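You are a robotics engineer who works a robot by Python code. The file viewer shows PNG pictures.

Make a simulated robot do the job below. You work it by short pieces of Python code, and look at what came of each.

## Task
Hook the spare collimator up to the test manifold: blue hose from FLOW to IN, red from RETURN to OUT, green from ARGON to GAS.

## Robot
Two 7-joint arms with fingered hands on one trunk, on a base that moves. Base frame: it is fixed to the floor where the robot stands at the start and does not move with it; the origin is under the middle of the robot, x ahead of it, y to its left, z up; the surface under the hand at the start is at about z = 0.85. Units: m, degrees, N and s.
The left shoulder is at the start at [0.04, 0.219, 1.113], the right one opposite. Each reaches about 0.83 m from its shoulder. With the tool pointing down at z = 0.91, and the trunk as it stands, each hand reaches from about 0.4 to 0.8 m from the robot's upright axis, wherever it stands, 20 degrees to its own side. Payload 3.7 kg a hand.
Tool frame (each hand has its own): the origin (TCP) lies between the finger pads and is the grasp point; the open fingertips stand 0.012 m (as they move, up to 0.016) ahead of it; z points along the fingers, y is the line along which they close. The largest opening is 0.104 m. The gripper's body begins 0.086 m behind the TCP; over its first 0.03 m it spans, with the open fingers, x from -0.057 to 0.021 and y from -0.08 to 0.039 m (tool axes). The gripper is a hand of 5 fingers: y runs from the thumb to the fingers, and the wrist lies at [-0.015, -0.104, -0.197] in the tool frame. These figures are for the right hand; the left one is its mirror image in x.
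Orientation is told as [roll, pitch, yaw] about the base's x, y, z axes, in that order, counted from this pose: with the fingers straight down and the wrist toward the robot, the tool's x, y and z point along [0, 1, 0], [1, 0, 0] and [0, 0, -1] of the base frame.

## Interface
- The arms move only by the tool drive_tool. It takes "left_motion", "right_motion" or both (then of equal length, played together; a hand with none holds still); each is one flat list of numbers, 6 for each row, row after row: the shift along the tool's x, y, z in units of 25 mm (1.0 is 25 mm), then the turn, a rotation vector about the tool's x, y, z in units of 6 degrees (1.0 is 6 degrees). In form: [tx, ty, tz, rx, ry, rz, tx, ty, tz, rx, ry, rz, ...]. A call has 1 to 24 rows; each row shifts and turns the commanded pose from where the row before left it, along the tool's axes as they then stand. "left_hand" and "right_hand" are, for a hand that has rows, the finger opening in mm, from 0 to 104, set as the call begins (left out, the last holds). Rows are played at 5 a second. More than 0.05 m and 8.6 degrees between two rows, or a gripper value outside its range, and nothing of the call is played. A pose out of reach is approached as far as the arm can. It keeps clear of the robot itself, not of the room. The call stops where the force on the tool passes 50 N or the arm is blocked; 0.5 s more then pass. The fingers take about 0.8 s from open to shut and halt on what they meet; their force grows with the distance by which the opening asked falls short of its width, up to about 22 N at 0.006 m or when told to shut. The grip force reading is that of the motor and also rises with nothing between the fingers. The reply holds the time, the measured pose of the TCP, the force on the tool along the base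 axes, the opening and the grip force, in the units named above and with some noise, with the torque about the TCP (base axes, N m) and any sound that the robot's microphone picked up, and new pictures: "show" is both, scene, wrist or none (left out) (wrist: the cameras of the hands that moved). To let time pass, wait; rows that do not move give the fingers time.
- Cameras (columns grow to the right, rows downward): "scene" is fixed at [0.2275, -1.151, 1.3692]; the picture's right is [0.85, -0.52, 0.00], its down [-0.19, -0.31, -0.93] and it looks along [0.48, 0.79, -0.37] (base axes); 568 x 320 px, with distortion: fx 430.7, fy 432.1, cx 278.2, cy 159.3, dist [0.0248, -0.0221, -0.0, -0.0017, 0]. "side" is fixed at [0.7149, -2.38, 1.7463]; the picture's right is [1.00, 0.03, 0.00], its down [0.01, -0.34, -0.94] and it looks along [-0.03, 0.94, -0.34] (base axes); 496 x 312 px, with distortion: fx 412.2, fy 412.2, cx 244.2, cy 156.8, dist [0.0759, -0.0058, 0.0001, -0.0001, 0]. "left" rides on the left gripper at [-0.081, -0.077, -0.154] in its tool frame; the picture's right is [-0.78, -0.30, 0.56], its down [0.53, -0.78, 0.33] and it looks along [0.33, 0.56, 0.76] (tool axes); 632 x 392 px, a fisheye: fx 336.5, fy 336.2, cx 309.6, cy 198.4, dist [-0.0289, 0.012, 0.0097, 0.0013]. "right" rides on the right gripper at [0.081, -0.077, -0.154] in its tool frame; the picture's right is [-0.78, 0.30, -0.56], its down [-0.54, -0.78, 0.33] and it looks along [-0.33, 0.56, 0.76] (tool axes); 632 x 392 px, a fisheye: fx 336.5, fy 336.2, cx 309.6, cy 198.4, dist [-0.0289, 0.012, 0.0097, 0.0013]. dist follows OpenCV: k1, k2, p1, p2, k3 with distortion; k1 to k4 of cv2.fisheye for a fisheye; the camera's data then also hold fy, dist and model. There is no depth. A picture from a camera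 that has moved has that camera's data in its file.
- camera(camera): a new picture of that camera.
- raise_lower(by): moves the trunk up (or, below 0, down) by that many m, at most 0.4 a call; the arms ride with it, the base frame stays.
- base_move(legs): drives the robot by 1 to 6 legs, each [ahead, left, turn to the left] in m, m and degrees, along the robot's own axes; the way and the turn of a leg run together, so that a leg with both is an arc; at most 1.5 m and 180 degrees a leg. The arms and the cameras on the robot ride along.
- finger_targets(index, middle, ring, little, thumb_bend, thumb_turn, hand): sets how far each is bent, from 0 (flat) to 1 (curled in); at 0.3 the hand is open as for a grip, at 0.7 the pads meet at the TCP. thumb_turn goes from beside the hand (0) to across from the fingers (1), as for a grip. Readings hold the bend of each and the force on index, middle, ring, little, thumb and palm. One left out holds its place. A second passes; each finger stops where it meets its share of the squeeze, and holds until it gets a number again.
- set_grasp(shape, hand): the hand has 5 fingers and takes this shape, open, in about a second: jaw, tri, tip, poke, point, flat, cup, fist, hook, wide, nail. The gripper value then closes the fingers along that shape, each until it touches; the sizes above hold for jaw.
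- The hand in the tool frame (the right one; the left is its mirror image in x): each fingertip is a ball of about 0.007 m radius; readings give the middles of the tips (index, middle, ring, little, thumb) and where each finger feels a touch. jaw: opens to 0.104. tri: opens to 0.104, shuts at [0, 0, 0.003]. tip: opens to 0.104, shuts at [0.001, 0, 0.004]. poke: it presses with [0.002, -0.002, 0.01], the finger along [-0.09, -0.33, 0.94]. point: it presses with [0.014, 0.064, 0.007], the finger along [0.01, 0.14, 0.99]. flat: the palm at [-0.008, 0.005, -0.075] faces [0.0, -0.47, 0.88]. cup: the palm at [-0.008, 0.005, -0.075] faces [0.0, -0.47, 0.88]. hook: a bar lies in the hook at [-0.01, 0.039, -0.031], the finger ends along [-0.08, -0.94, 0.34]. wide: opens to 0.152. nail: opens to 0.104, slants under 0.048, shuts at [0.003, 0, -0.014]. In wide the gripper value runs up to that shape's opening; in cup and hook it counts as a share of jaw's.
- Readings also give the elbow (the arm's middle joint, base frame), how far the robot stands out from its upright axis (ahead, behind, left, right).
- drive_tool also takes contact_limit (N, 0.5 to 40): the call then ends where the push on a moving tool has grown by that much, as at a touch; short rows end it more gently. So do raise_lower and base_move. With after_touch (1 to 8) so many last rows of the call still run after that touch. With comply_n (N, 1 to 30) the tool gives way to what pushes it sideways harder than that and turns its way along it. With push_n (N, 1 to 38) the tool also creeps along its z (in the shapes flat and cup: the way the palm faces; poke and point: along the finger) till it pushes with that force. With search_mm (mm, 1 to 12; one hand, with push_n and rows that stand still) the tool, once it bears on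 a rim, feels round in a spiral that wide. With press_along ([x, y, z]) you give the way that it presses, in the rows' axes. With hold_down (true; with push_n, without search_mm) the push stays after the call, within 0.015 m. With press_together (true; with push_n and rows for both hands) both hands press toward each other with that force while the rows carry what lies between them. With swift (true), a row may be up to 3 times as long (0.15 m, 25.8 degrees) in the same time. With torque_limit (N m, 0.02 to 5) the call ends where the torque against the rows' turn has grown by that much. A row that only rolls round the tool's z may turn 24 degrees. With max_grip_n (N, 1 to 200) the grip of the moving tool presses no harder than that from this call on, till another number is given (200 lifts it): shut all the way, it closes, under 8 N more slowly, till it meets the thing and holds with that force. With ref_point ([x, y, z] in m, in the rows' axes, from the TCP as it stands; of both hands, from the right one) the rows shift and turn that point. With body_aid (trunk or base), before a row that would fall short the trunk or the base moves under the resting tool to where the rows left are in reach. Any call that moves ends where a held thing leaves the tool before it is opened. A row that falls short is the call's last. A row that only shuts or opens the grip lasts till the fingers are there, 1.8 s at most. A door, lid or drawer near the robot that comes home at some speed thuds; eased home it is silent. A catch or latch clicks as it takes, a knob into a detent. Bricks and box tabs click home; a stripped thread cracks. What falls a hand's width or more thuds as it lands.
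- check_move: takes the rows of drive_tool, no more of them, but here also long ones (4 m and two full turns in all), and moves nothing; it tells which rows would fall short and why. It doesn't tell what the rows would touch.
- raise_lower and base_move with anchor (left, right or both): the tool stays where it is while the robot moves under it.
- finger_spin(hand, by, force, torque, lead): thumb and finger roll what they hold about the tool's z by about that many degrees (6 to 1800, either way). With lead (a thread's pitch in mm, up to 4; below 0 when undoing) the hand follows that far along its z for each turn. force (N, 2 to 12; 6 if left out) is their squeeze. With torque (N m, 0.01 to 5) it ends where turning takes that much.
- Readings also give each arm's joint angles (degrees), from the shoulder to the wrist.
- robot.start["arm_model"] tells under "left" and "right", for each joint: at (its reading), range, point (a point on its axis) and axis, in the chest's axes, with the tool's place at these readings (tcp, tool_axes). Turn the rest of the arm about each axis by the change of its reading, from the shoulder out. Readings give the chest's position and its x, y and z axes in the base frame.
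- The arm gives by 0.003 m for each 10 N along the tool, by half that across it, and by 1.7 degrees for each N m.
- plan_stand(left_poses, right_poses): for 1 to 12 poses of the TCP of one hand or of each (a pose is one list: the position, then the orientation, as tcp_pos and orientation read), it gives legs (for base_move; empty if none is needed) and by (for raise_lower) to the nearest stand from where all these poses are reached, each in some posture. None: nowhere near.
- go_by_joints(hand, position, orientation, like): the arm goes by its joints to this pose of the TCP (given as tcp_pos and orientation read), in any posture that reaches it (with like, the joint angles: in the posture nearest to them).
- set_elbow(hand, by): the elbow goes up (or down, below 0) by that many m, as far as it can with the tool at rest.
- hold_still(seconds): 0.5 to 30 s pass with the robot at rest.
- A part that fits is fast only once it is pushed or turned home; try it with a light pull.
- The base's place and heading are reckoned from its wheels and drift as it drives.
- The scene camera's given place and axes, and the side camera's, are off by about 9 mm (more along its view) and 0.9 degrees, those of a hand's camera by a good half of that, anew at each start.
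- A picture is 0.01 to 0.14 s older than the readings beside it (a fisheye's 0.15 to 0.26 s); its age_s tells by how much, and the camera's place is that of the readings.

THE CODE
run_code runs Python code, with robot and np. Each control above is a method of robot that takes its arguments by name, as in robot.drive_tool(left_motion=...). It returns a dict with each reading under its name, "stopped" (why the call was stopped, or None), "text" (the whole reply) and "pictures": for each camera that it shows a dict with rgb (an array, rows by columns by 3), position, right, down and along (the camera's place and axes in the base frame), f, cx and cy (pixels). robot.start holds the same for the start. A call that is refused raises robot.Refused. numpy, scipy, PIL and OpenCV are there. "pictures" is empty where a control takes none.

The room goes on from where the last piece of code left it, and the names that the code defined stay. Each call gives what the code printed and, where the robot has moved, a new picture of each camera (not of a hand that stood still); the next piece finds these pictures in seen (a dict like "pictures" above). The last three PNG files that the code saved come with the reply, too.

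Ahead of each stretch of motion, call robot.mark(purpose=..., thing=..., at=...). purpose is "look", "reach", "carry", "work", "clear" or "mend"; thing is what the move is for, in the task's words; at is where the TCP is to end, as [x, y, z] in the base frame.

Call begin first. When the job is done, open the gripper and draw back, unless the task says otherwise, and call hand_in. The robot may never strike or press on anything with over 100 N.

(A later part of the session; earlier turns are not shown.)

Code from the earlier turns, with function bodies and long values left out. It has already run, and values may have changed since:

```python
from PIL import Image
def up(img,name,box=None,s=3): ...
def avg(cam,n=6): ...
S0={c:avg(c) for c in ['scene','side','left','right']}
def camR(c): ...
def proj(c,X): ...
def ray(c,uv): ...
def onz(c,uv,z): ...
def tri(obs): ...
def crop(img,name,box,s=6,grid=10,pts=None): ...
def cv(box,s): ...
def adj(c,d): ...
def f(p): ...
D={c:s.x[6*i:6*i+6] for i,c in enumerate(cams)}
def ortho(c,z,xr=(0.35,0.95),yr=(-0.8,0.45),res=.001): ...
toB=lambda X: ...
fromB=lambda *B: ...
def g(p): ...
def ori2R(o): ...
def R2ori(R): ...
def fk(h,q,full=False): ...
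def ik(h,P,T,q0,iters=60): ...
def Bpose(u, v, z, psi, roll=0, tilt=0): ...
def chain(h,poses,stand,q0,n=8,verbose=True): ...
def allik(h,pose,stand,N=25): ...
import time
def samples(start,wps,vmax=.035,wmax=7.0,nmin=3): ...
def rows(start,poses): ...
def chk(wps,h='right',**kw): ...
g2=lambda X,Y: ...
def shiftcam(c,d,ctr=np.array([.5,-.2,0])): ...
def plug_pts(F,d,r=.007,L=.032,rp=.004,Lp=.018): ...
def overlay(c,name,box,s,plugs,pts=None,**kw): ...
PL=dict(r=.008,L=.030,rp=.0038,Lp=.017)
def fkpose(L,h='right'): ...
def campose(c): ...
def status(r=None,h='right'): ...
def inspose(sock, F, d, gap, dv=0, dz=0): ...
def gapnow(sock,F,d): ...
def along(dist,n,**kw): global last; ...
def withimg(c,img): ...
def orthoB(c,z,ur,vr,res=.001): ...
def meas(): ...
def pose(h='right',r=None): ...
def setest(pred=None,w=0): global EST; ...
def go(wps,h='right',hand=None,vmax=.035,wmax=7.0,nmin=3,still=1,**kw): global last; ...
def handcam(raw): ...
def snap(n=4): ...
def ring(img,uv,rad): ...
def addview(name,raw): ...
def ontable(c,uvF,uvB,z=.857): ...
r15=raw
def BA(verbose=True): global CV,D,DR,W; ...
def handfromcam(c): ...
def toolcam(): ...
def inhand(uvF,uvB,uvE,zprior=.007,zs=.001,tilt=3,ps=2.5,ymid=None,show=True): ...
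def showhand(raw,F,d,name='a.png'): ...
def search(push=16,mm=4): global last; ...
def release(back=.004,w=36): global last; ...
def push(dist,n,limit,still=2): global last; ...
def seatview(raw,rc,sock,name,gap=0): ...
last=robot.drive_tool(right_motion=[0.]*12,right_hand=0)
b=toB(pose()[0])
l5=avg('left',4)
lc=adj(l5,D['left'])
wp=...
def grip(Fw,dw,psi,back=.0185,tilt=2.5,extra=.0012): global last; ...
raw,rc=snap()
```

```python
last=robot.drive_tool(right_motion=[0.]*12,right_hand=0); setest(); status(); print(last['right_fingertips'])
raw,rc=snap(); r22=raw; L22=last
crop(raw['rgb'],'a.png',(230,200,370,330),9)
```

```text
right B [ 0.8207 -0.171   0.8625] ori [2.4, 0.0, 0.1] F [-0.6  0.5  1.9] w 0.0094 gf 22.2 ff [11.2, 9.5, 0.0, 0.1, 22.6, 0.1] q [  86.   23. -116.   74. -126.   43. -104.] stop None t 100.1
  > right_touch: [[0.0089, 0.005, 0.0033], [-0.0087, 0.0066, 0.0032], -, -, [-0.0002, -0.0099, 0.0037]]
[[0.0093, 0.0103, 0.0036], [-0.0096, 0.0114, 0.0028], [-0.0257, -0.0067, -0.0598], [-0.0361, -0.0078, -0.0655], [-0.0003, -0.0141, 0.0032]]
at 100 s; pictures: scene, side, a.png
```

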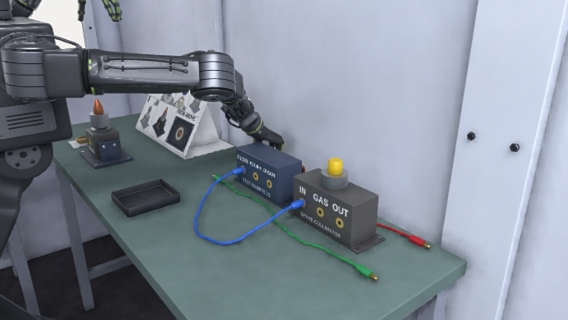

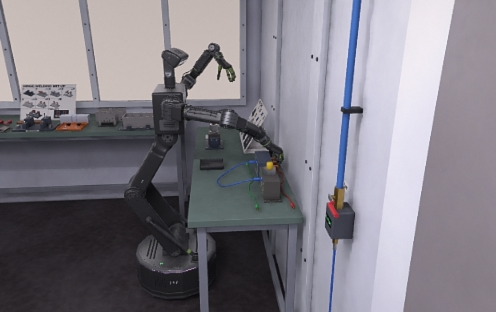

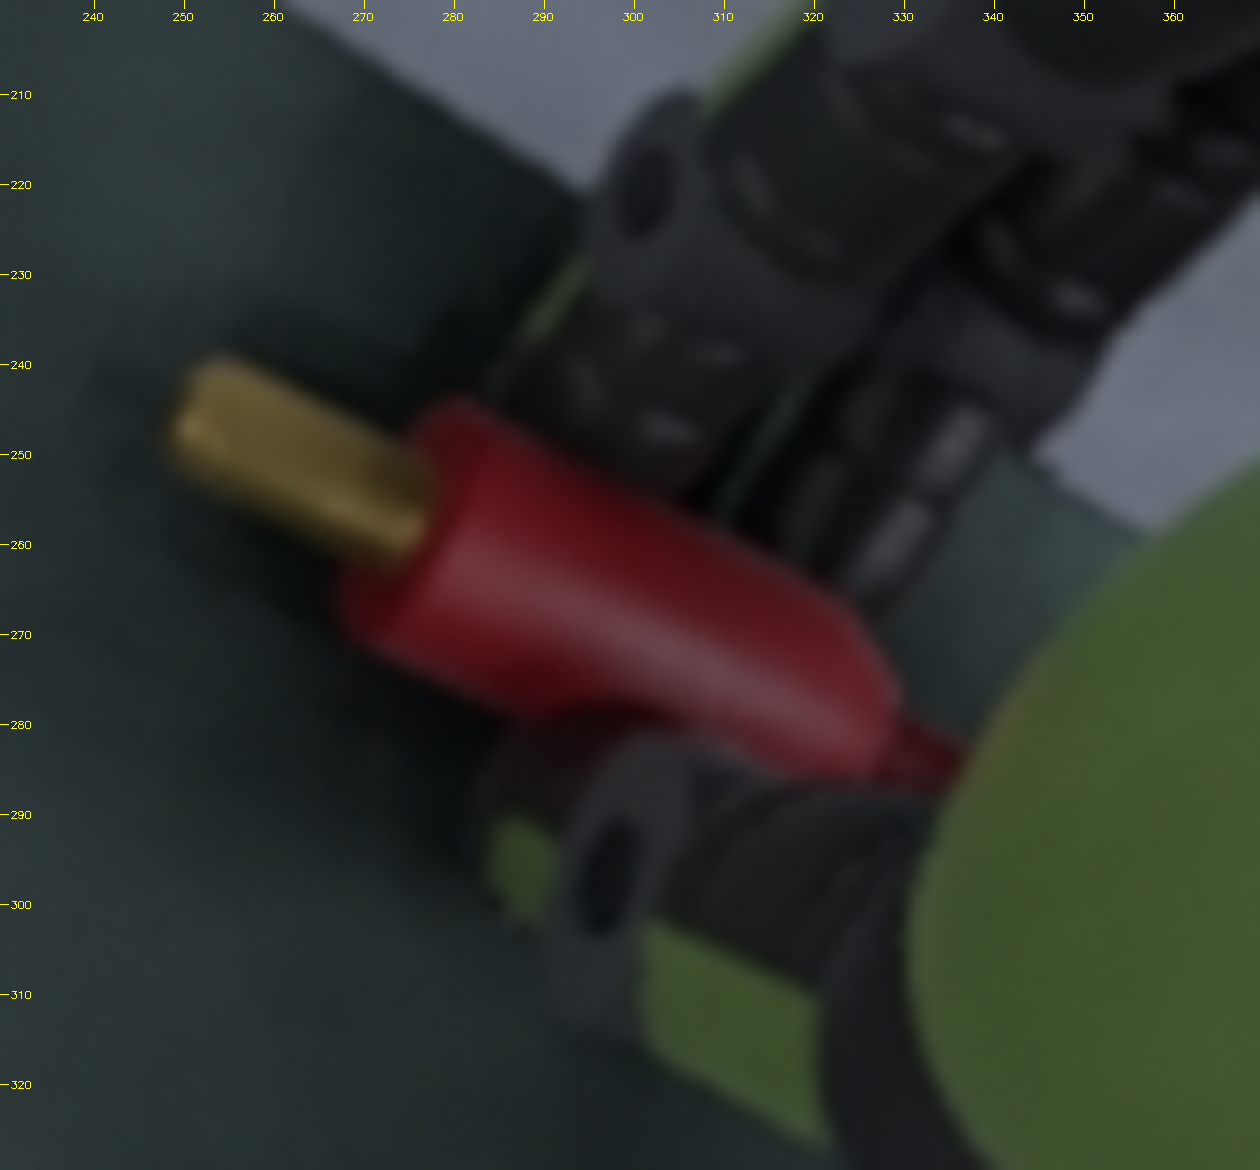

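```python
peel=[Bpose(.82,-.172,.96,0,tilt=3),Bpose(.815,-.26,1.08,-10,tilt=15),Bpose(.80,-.42,1.25,-40,tilt=35),Bpose(.785,-.60,1.37,-70,tilt=52),Bpose(.77,-.70,1.465,-90,tilt=62)]
lay=[Bpose(.58,-.69,1.48,-90,tilt=62),Bpose(.52,-.68,1.38,-90,tilt=55),Bpose(.45,-.62,1.22,-90,tilt=40),Bpose(.47,-.45,1.06,-90,tilt=22),Bpose(.595,-.3017,.908,-88,tilt=3)]
cb=toB(last['chest position']); stand=(cb[0],cb[1],0,cb[2]-1.1118)
chain('right',[(str(i),p) for i,p in enumerate(peel+lay)],stand,last['right_joint angles'])
chk(peel); chk(peel+lay)
```

```text
right 0 [  96.   27. -113.   80. -116.   50. -110.] err 0.000 worst 0.000 elbow [ 0.52 -0.4   1.25] wrist [ 0.72 -0.2   1.16]
right 1 [ 106.   44. -107.   87. -103.   53. -115.] err 0.000 worst 0.000 elbow [ 0.47 -0.48  1.29] wrist [ 0.7  -0.31  1.27]
right 2 [ 121.   62. -101.   85.  -99.   64. -102.] err 0.000 worst 0.000 elbow [ 0.38 -0.54  1.31] wrist [ 0.64 -0.45  1.4 ]
right 3 [ 131.   65.  -98.   69. -110.   68.  -91.] err 0.000 worst 0.000 elbow [ 0.35 -0.55  1.32] wrist [ 0.59 -0.56  1.48]
right 4 [ 136.   56.  -99.   46. -121.   66.  -85.] err 0.000 worst 0.000 elbow [ 0.37 -0.52  1.36] wrist [ 0.59 -0.6   1.54]
right 5 [ 157.   79.  -94.   82. -126.   93.  -88.] err 0.000 worst 0.000 elbow [ 0.27 -0.58  1.3 ] wrist [ 0.4  -0.59  1.56]
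right 6 [ 159.   95.  -93.  102. -127.  103.  -91.] err 0.000 worst 0.000 elbow [ 0.23 -0.59  1.21] wrist [ 0.35 -0.58  1.48]
right 7 [ 147.  118.  -88.  131. -124.  113.  -90.] err 0.000 worst 0.000 elbow [ 0.16 -0.56  1.11] wrist [ 0.31 -0.52  1.36]
right 8 [   3.   92.    6.  142. -114.  113.  -37.] err 0.056 worst 0.056 elbow [ 0.25 -0.59  1.24] wrist [ 0.45 -0.37  1.26]
right 9 [ -64.  145.   38.  121. -101.   78.  -10.] err 0.038 worst 0.038 elbow [ 0.48 -0.45  1.33] wrist [ 0.55 -0.24  1.13]
26 rows
every row is in reach
right fingertips at the last pose, as now bent (base frame): [[0.847, -0.625, 1.468], [0.838, -0.627, 1.453], [0.773, -0.616, 1.468], [0.762, -0.616, 1.461], [0.839, -0.602, 1.461]]
54 rows
right hand would fall short: row 19, 20, 21, 22, 23, 24 (row 19: joint 4 at its end (1 is at the shoulder); short by 0.011 m and 1.0 degrees; another posture of the arm reaches the last pose; with body_aid the robot looks for a place from which the rows are in reach)
right fingertips at the last pose, as now bent (base frame): [[0.633, -0.245, 0.903], [0.615, -0.249, 0.903], [0.594, -0.234, 0.965], [0.582, -0.235, 0.97], [0.621, -0.223, 0.903]]
at 100 s; pictures: scene, side
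```

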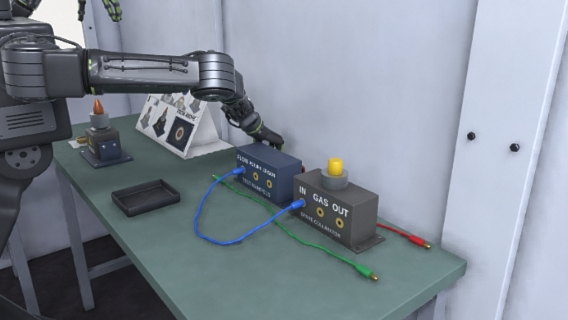

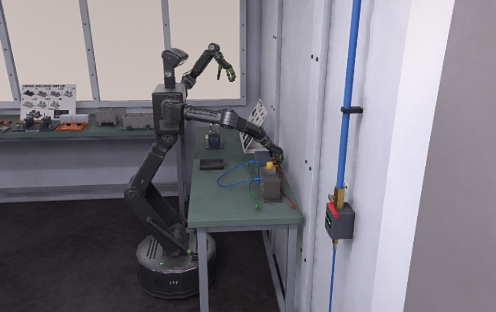

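```python
robot.mark(purpose='carry',thing='red hose out from behind the boxes',at=[float(x) for x in fromB(.775,-.715,1.465)])
peel[-1]=Bpose(.775,-.715,1.465,-90,tilt=62)
go(peel,vmax=.032,still=1)
crop(avg('side',3)['rgb'],'c.png',(170,30,330,230),6)
```

```text
right B [ 0.7729 -0.7165  1.464 ] ori [62.1, 0.2, -90.2] F [-0.6 -0.1 -1. ] w 0.0084 gf 22.4 ff [13.0, 7.8, 0.0, 0.0, 20.6, 0.1] q [ 134.   55.  -95.   42. -122.   66.  -88.] stop None t 107.2
  > right_touch: [[0.0065, 0.0062, 0.0047], [-0.0088, 0.005, 0.0031], -, -, [0.0006, -0.01, 0.0025]]
at 107 s; pictures: scene, right, side, c.png
```

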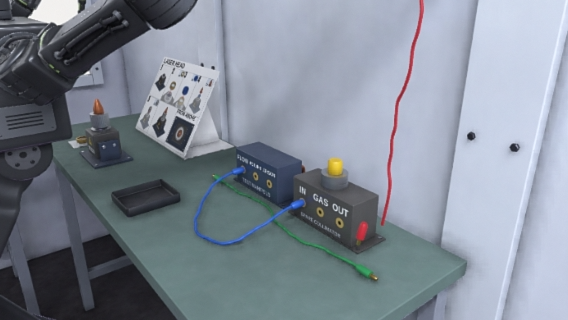

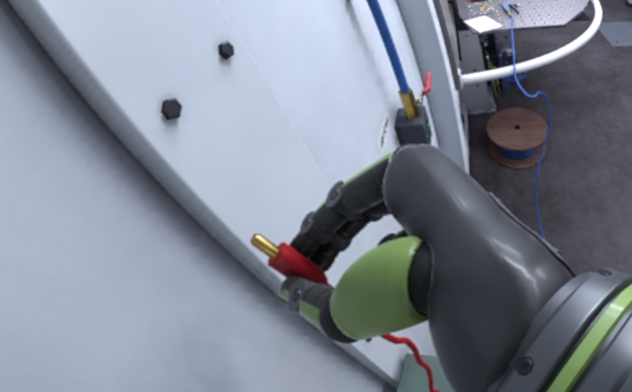

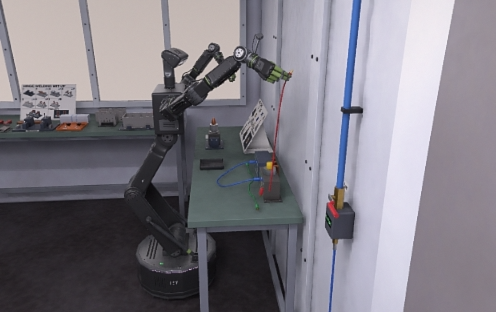

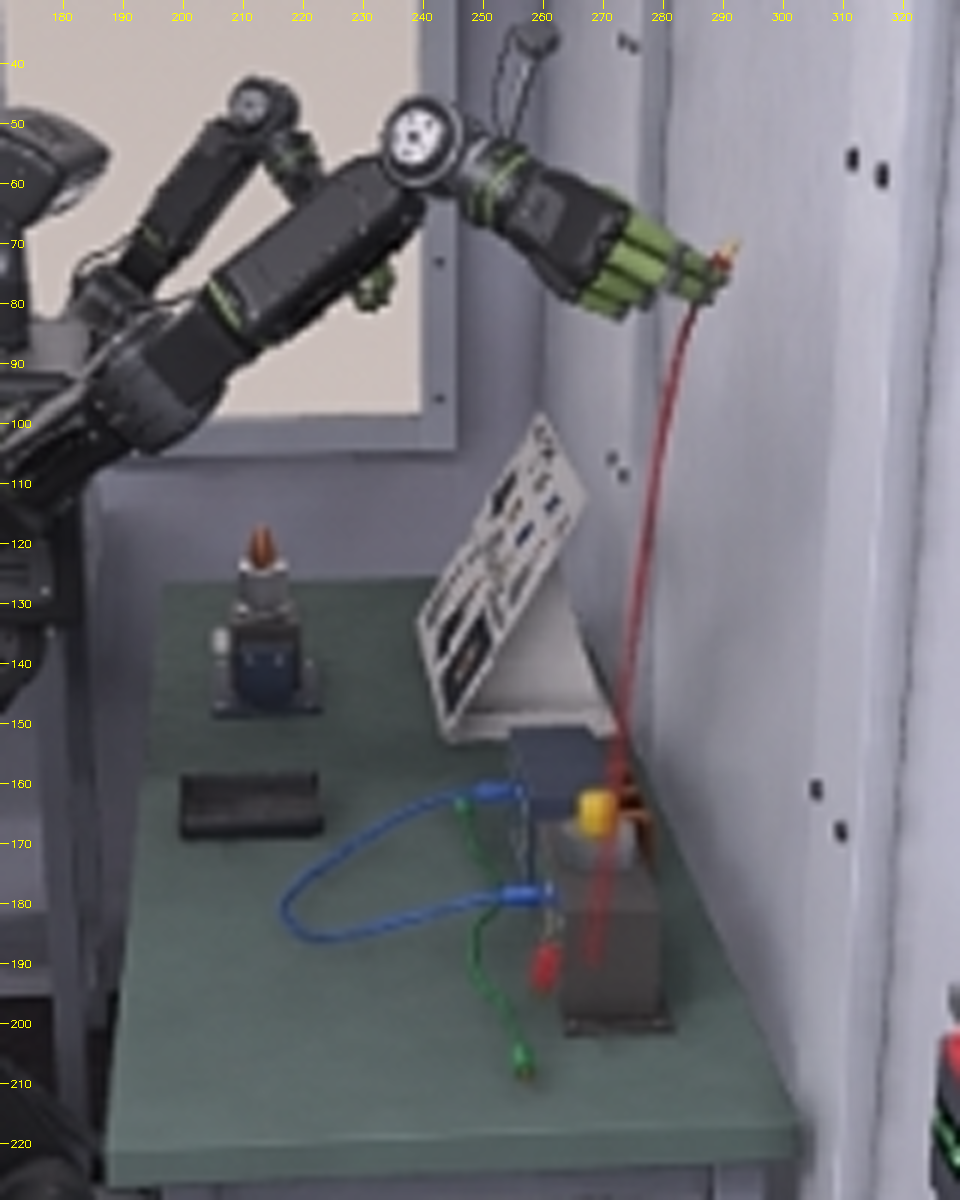

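```python
ims=[]
for i in range(5):
    r=robot.camera(camera='scene'); p=r['pictures']['scene']; print(p['age_s'],r.get('text','')[:60]); ims.append(crop(p['rgb'],None,(330,170,420,290),3,0)); time.sleep(.25)
Image.fromarray(np.hstack(ims)).save('a.png')
```

```text
0.12 taken
0.123 taken
0.116 taken
0.119 taken
0.113 taken
at 111 s; pictures: a.png
```

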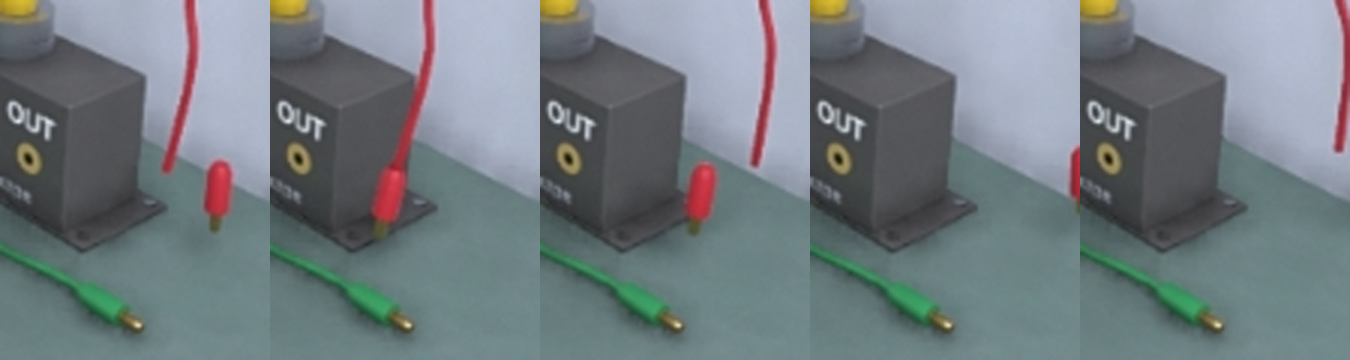

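```python
robot.mark(purpose='carry',thing='red hose to RETURN',at=[float(x) for x in fromB(.67,-.3017,.904)])
setest()
lay1=[Bpose(.69,-.712,1.468,-90,tilt=62),Bpose(.615,-.67,1.455,-90,tilt=60),Bpose(.585,-.65,1.405,-90,tilt=56),Bpose(.53,-.625,1.33,-90,tilt=44)]
lay2=[Bpose(.52,-.57,1.20,-90,tilt=26),Bpose(.55,-.45,1.05,-90,tilt=10),Bpose(.58,-.34,.95,-89,tilt=4),Bpose(.595,-.3017,.908,-88,tilt=3)]
chain('right',[(str(i),p) for i,p in enumerate(lay1+lay2)],stand,last['right_joint angles'])
chk(lay1+lay2)
```

```text
right 0 [ 142.   68.  -94.   63. -125.   76.  -86.] err 0.000 worst 0.000 elbow [ 0.32 -0.56  1.33] wrist [ 0.51 -0.61  1.55]
right 1 [ 149.   78.  -92.   85. -127.   92.  -83.] err 0.000 worst 0.000 elbow [ 0.28 -0.58  1.29] wrist [ 0.44 -0.57  1.54]
right 2 [ 150.   86.  -93.   98. -126.   98.  -81.] err 0.000 worst 0.000 elbow [ 0.26 -0.59  1.26] wrist [ 0.41 -0.55  1.5 ]
right 3 [ 150.   94.  -92.  112. -124.  112.  -84.] err 0.000 worst 0.000 elbow [ 0.23 -0.59  1.22] wrist [ 0.38 -0.52  1.46]
right 4 [ 106.   99.  -70.  128. -117.  113.  -70.] err 0.000 worst 0.000 elbow [ 0.2  -0.59  1.22] wrist [ 0.42 -0.47  1.37]
right 5 [ -27.  118.   21.  134. -105.   93.  -28.] err 0.000 worst 0.000 elbow [ 0.32 -0.55  1.35] wrist [ 0.5  -0.35  1.24]
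right 6 [-61. 145.  38. 123. -99.  84.  -9.] err 0.000 worst 0.000 elbow [ 0.48 -0.45  1.34] wrist [ 0.55 -0.24  1.15]
right 7 [ -64.  145.   38.  121. -101.   78.  -10.] err 0.038 worst 0.038 elbow [ 0.48 -0.45  1.33] wrist [ 0.55 -0.24  1.13]
27 rows
right hand would fall short: row 17, 24 (row 17: joint 6 at its end (1 is at the shoulder); short by 0.054 m and 5.0 degrees; another posture of the arm reaches the last pose; with body_aid the robot looks for a place from which the rows are in reach)
right fingertips at the last pose, as now bent (base frame): [[0.632, -0.246, 0.903], [0.617, -0.25, 0.903], [0.594, -0.238, 0.971], [0.582, -0.238, 0.974], [0.621, -0.223, 0.903]]
at 111 s; pictures: scene, side
```

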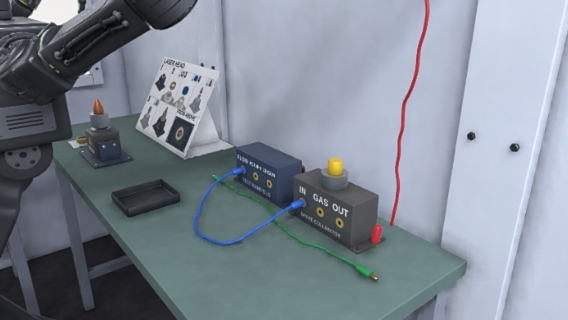

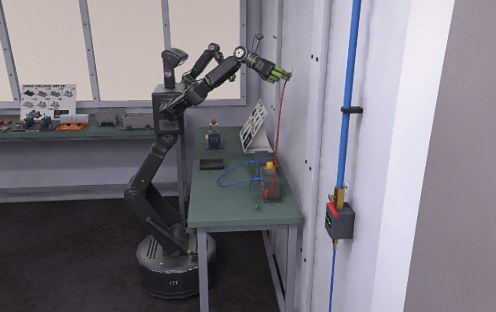

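```python
lay1=[Bpose(.69,-.712,1.468,-88,tilt=62),Bpose(.615,-.665,1.455,-80,tilt=60),Bpose(.59,-.635,1.405,-74,tilt=58),Bpose(.555,-.60,1.33,-66,tilt=52)]
lay2=[Bpose(.56,-.54,1.20,-62,tilt=40),Bpose(.585,-.44,1.06,-68,tilt=22),Bpose(.595,-.34,.955,-80,tilt=8),Bpose(.598,-.3017,.908,-86,tilt=3)]
chain('right',[(str(i),p) for i,p in enumerate(lay1+lay2)],stand,last['right_joint angles'])
chk(lay1+lay2)
```

```text
right 0 [ 142.   69.  -94.   62. -123.   75.  -89.] err 0.000 worst 0.000 elbow [ 0.32 -0.56  1.33] wrist [ 0.51 -0.61  1.55]
right 1 [ 149.   80.  -90.   82. -118.   88.  -92.] err 0.000 worst 0.000 elbow [ 0.27 -0.58  1.29] wrist [ 0.42 -0.59  1.54]
right 2 [ 150.   89.  -90.   95. -113.   90.  -93.] err 0.000 worst 0.000 elbow [ 0.25 -0.59  1.24] wrist [ 0.39 -0.58  1.5 ]
right 3 [ 149.  101.  -90.  108. -107.   93.  -98.] err 0.000 worst 0.000 elbow [ 0.21 -0.59  1.19] wrist [ 0.36 -0.57  1.44]
right 4 [ 142.  111. -101.  127. -112.   88.  -94.] err 0.000 worst 0.000 elbow [ 0.18 -0.58  1.15] wrist [ 0.39 -0.51  1.34]
right 5 [ 127.   88. -124.  139. -129.   92.  -55.] err 0.000 worst 0.000 elbow [ 0.26 -0.59  1.23] wrist [ 0.46 -0.38  1.24]
right 6 [ 106.   48. -125.  126. -115.   97.  -18.] err 0.000 worst 0.000 elbow [ 0.45 -0.5   1.27] wrist [ 0.54 -0.24  1.15]
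right 7 [  97.   36. -123.  116. -109.   97.  -11.] err 0.000 worst 0.000 elbow [ 0.5  -0.45  1.25] wrist [ 0.57 -0.2   1.1 ]
26 rows
every row is in reach
right fingertips at the last pose, as now bent (base frame): [[0.636, -0.244, 0.903], [0.62, -0.249, 0.903], [0.597, -0.238, 0.971], [0.585, -0.238, 0.974], [0.624, -0.222, 0.903]]
at 113 s; pictures: scene, side
```

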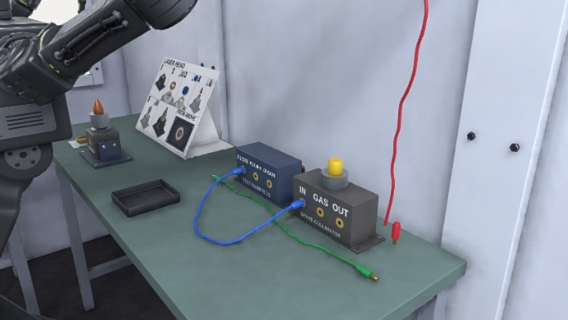

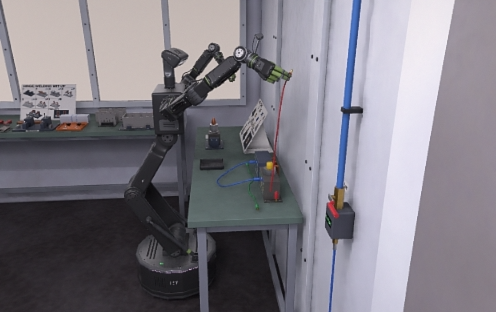

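```python
go(lay1,vmax=.022,still=0)
```

```text
right B [ 0.555  -0.6009  1.3303] ori [51.8, -0.0, -65.8] F [-0.4  0.1  0. ] w 0.0083 gf 21.7 ff [12.8, 8.4, 0.0, 0.1, 21.2, 0.0] q [ 147.  101.  -88.  109. -106.   93.  -98.] stop None t 119.9
  > right_touch: [[0.008, 0.0054, 0.0037], [-0.0074, 0.006, 0.003], -, -, [-0.0007, -0.0101, 0.0032]]
at 120 s; pictures: scene, right, side
```

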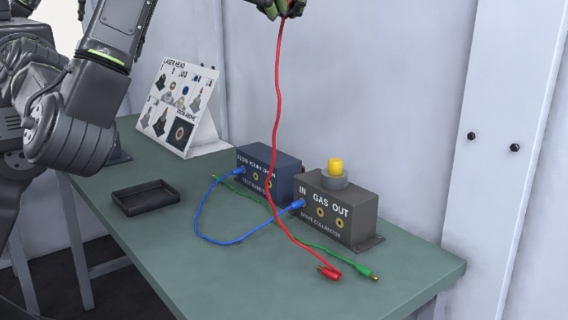

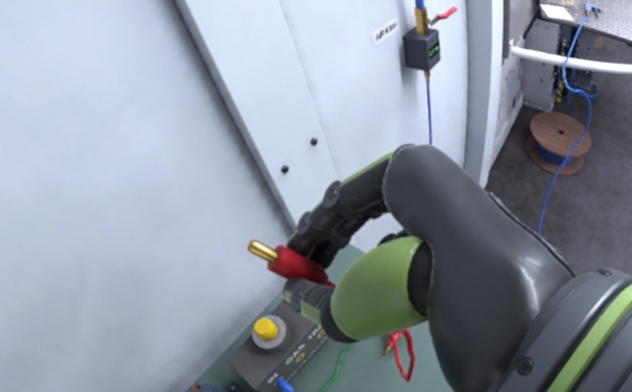

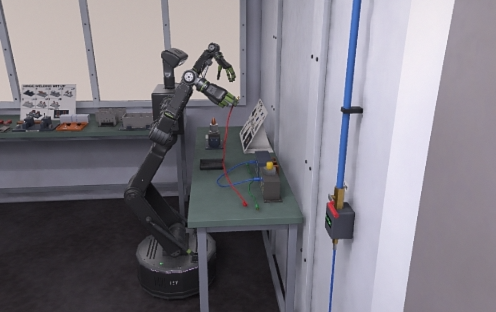

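```python
s=robot.camera(camera='scene')['pictures']['scene']; raw,rc=snap(1)
crop(s['rgb'],'a.png',(250,190,400,300),8); crop(raw['rgb'],'b.png',(320,290,460,392),9)
print(toB(onz(CV['s0'],(330,273),.857)))
```

```text
[ 0.594  -0.6862  0.857 ]
at 121 s; pictures: a.png, b.png
```

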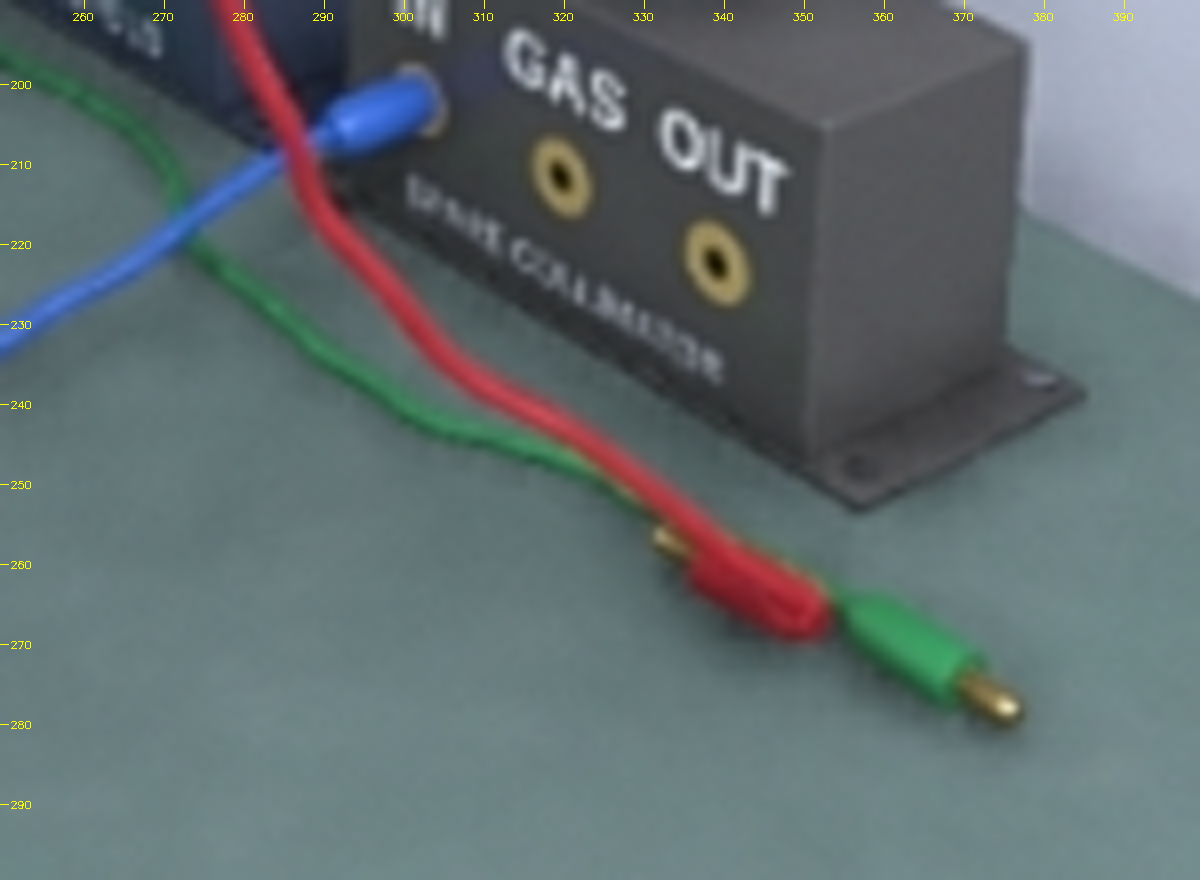

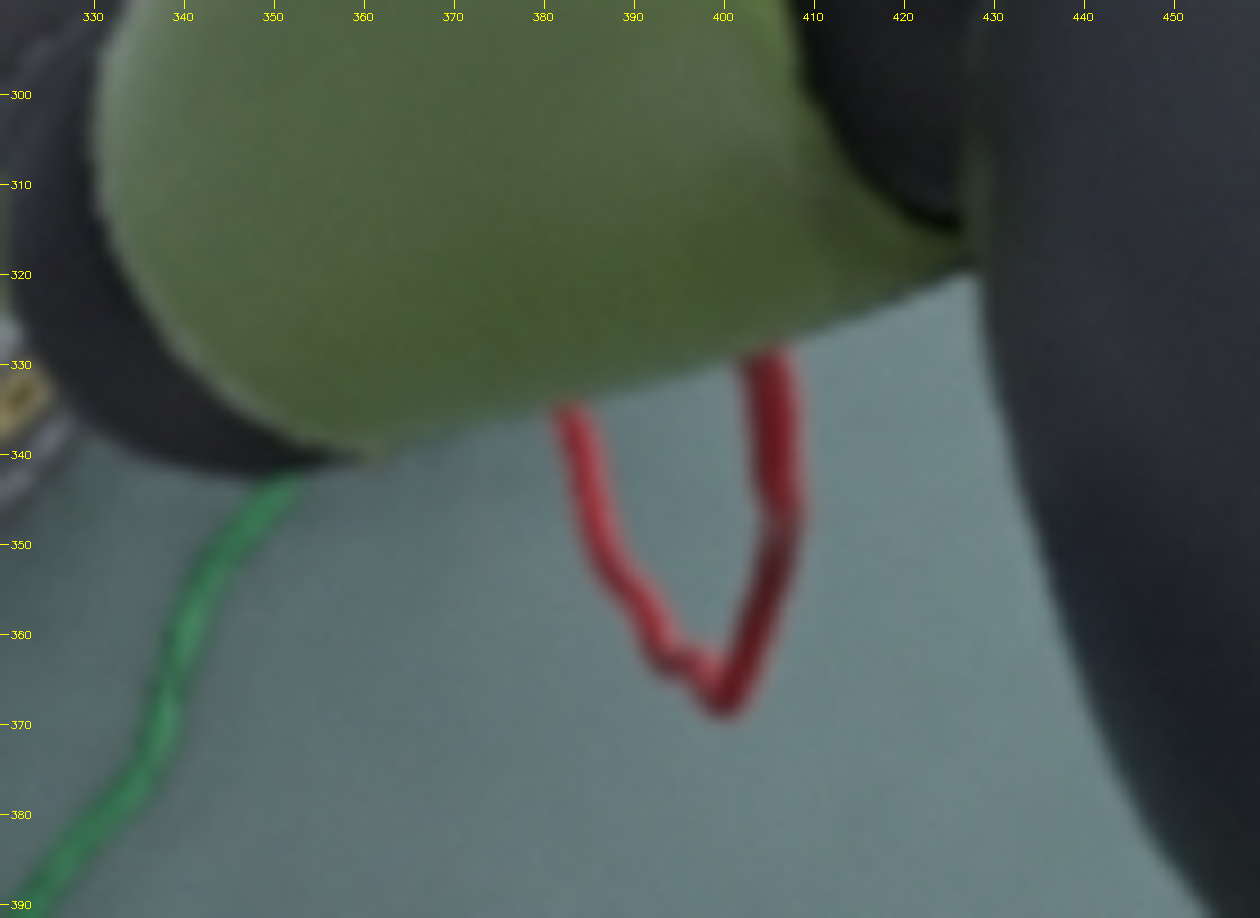

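```python
time.sleep(1.0)
s=robot.camera(camera='scene')['pictures']['scene']; sd_=robot.camera(camera='side')['pictures']['side']
crop(s['rgb'],'a.png',(250,190,400,300),8); crop(sd_['rgb'],'b.png',(200,80,290,220),7)
Image.fromarray(orthoB(withimg(CV['s0'],s),.857,(.45,.72),(-.82,-.45),.0004)).save('c.png')
```

```text
at 121 s; pictures: a.png, b.png, c.png
```

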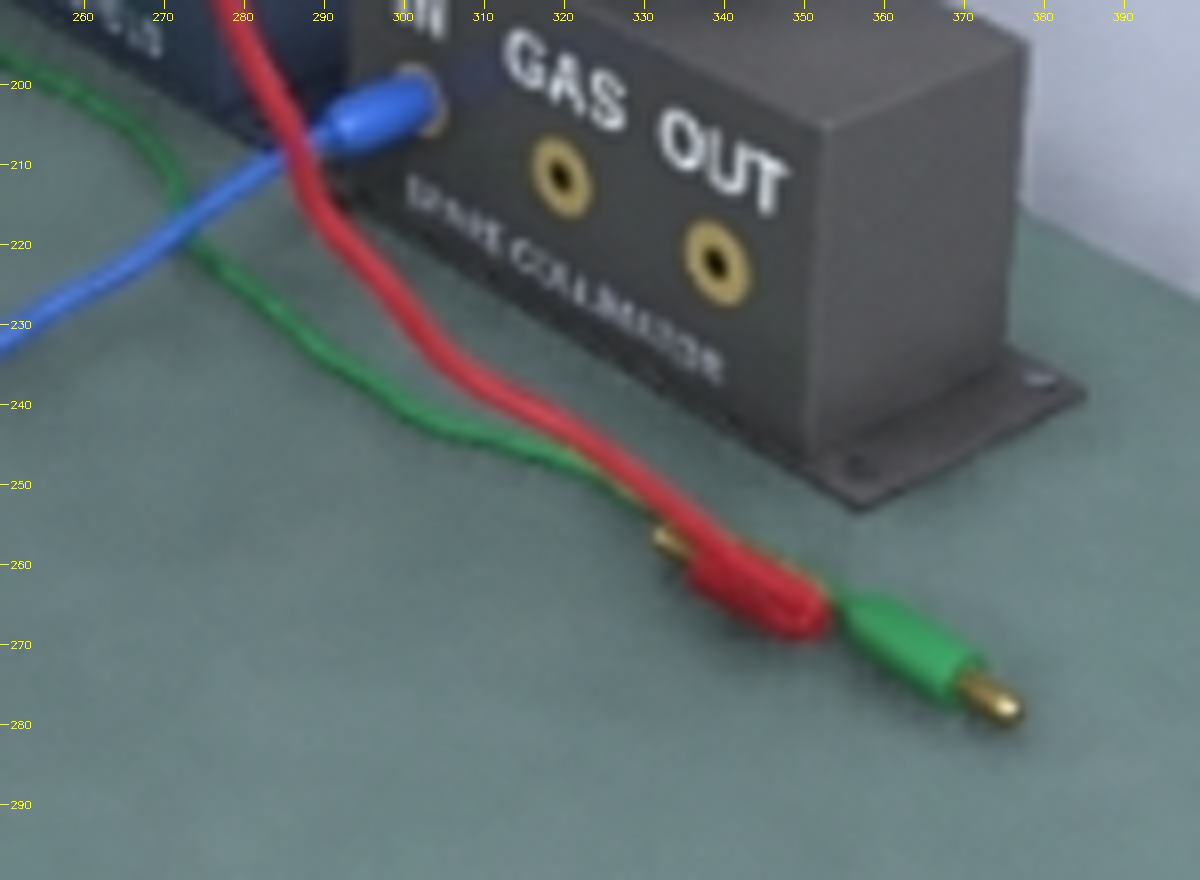

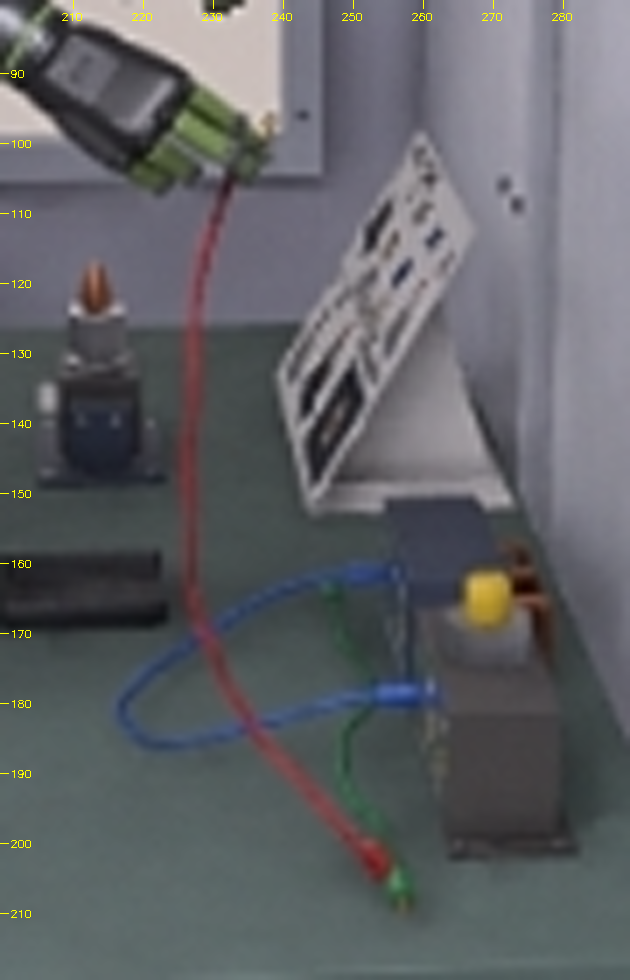

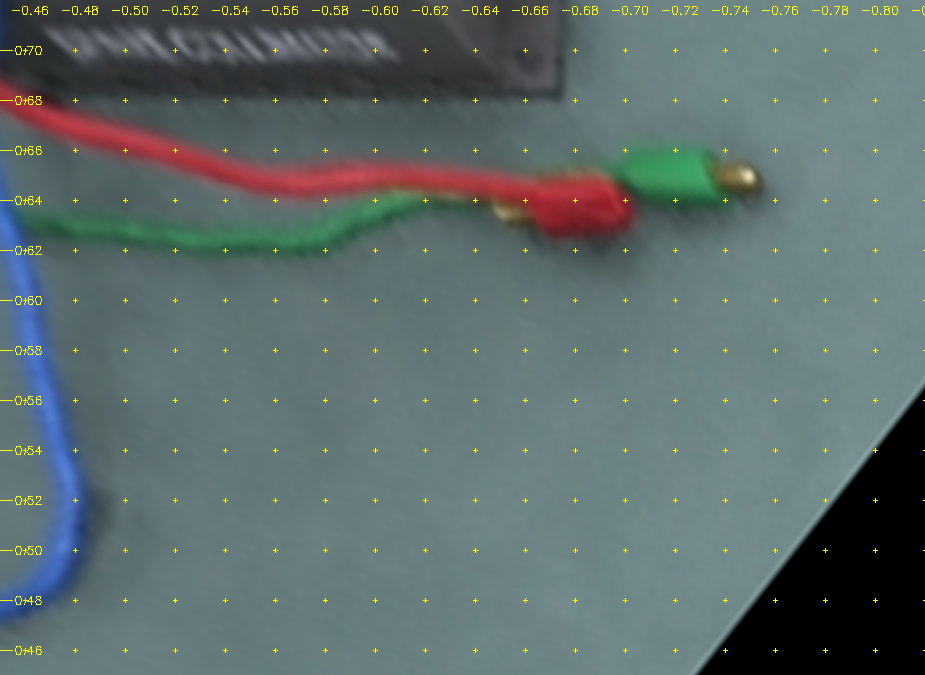

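```python
drag=[Bpose(.525,-.575,1.37,-62,tilt=52),Bpose(.505,-.535,1.375,-60,tilt=52),Bpose(.52,-.45,1.32,-58,tilt=48)]
down=[Bpose(.575,-.38,1.18,-62,tilt=34),Bpose(.595,-.33,1.02,-74,tilt=14),Bpose(.598,-.3017,.908,-86,tilt=3)]
chain('right',[(str(i),p) for i,p in enumerate(drag+down)],stand,last['right_joint angles'])
chk(drag+down)
```

```text
right 0 [ 151.   97.  -82.  107. -101.  101. -100.] err 0.000 worst 0.000 elbow [ 0.22 -0.59  1.21] wrist [ 0.33 -0.56  1.48]
right 1 [153.  96. -80. 113. -97. 105. -94.] err 0.000 worst 0.000 elbow [ 0.22 -0.59  1.21] wrist [ 0.31 -0.53  1.48]
right 2 [150.  96. -84. 130. -94. 103. -79.] err 0.000 worst 0.000 elbow [ 0.22 -0.59  1.21] wrist [ 0.33 -0.44  1.44]
right 3 [ 148.   83. -118.  142. -109.   96.  -54.] err 0.008 worst 0.008 elbow [ 0.27 -0.59  1.27] wrist [ 0.43 -0.35  1.34]
right 4 [ 126.   46. -136.  134. -111.   90.  -17.] err 0.000 worst 0.004 elbow [ 0.43 -0.49  1.35] wrist [ 0.51 -0.25  1.21]
right 5 [ 106.   30. -134.  116. -103.   87.   -9.] err 0.000 worst 0.000 elbow [ 0.51 -0.42  1.29] wrist [ 0.57 -0.2   1.1 ]
21 rows
right hand would fall short: row 12 (row 12: joint 4 at its end (1 is at the shoulder); short by 0.012 m and 1.0 degrees; another posture of the arm reaches the last pose; with body_aid the robot looks for a place from which the rows are in reach)
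right fingertips at the last pose, as now bent (base frame): [[0.637, -0.243, 0.903], [0.622, -0.248, 0.903], [0.599, -0.236, 0.971], [0.587, -0.237, 0.974], [0.625, -0.221, 0.904]]
at 121 s; pictures: scene, side
```

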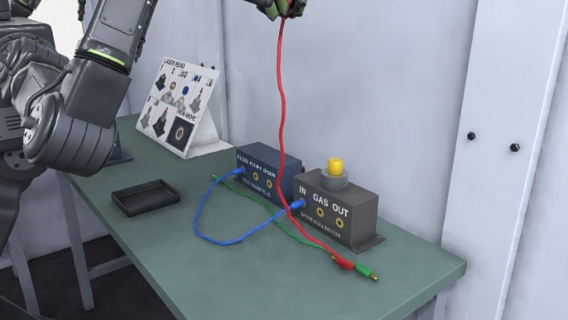

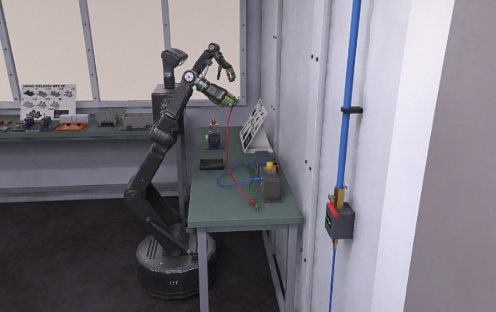

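```python
robot.mark(purpose='carry',thing='red hose to RETURN',at=[float(x) for x in fromB(.67,-.3017,.904)])
drag=[Bpose(.53,-.585,1.385,-62,tilt=54),Bpose(.51,-.545,1.398,-60,tilt=54),Bpose(.52,-.49,1.355,-58,tilt=50)]
go(drag,vmax=.014,still=1)
time.sleep(.8)
s=robot.camera(camera='scene')['pictures']['scene']
Image.fromarray(orthoB(withimg(CV['s0'],s),.857,(.4,.72),(-.82,-.4),.0004)).save('c.png')
```

```text
right B [ 0.5219 -0.4889  1.355 ] ori [50.0, -0.2, -57.9] F [ 0.7  0.5 -0.1] w 0.0066 gf 15.4 ff [8.8, 7.7, 0.0, 0.1, 15.2, 0.0] q [146.  95. -78. 121. -95. 103. -86.] stop None t 124.0
  > right_touch: [[0.0089, 0.0055, 0.0038], [-0.0066, 0.0072, 0.0042], -, -, [0.0006, -0.0088, 0.0034]]
at 125 s; pictures: scene, right, side, c.png
```

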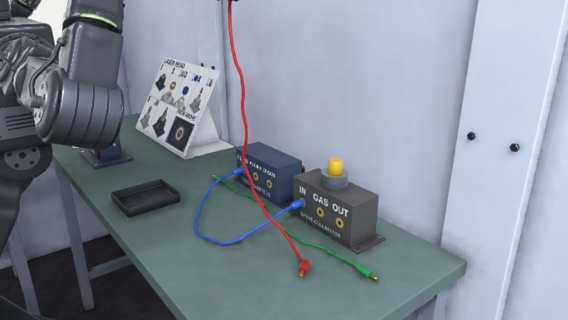

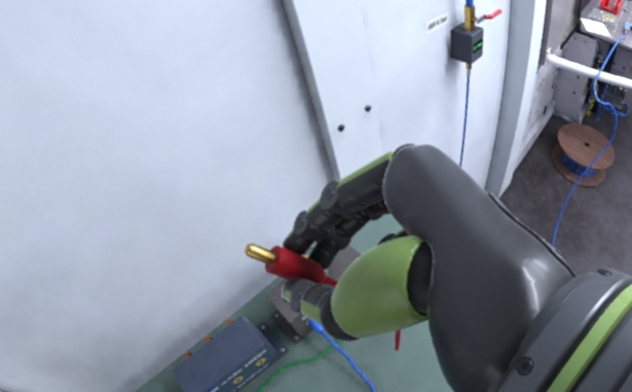

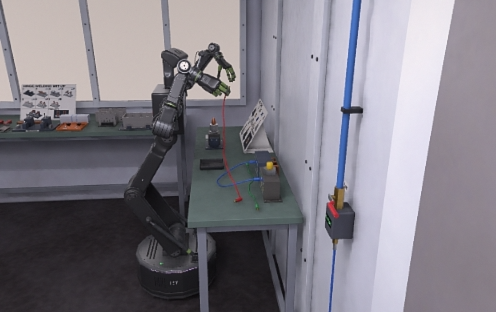

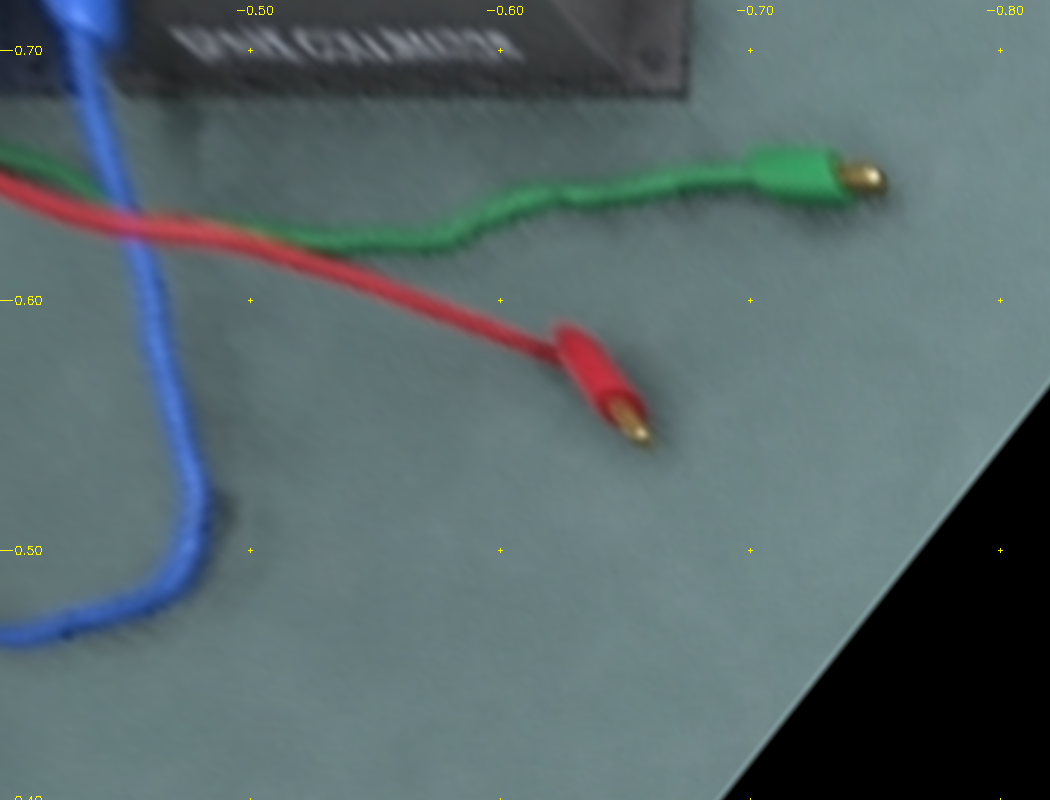

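```python
time.sleep(.8)
raw,rc=snap(2); print(last['right_fingertips'])
Image.fromarray(np.hstack([crop(x['rgb'],None,(235,215,345,305),7) for x in (r22,raw)])).save('b.png')
s=robot.camera(camera='scene')['pictures']['scene']
Image.fromarray(orthoB(withimg(CV['s0'],s),.857,(.4,.72),(-.82,-.4),.0004)).save('c.png')
down=[Bpose(.565,-.43,1.24,-60,tilt=40),Bpose(.605,-.37,1.10,-68,tilt=22),Bpose(.603,-.32,.98,-78,tilt=9),Bpose(.598,-.3017,.908,-86,tilt=3)]
chk(down)
```

```text
[[0.0095, 0.0092, 0.0034], [-0.0075, 0.0102, 0.0039], [-0.0248, -0.0043, -0.0663], [-0.036, -0.0058, -0.0697], [0.0004, -0.0142, 0.0026]]
16 rows
every row is in reach
right fingertips at the last pose, as now bent (base frame): [[0.636, -0.245, 0.902], [0.619, -0.246, 0.903], [0.597, -0.237, 0.971], [0.584, -0.238, 0.975], [0.625, -0.222, 0.904]]
at 127 s; pictures: scene, side, b.png, c.png
```

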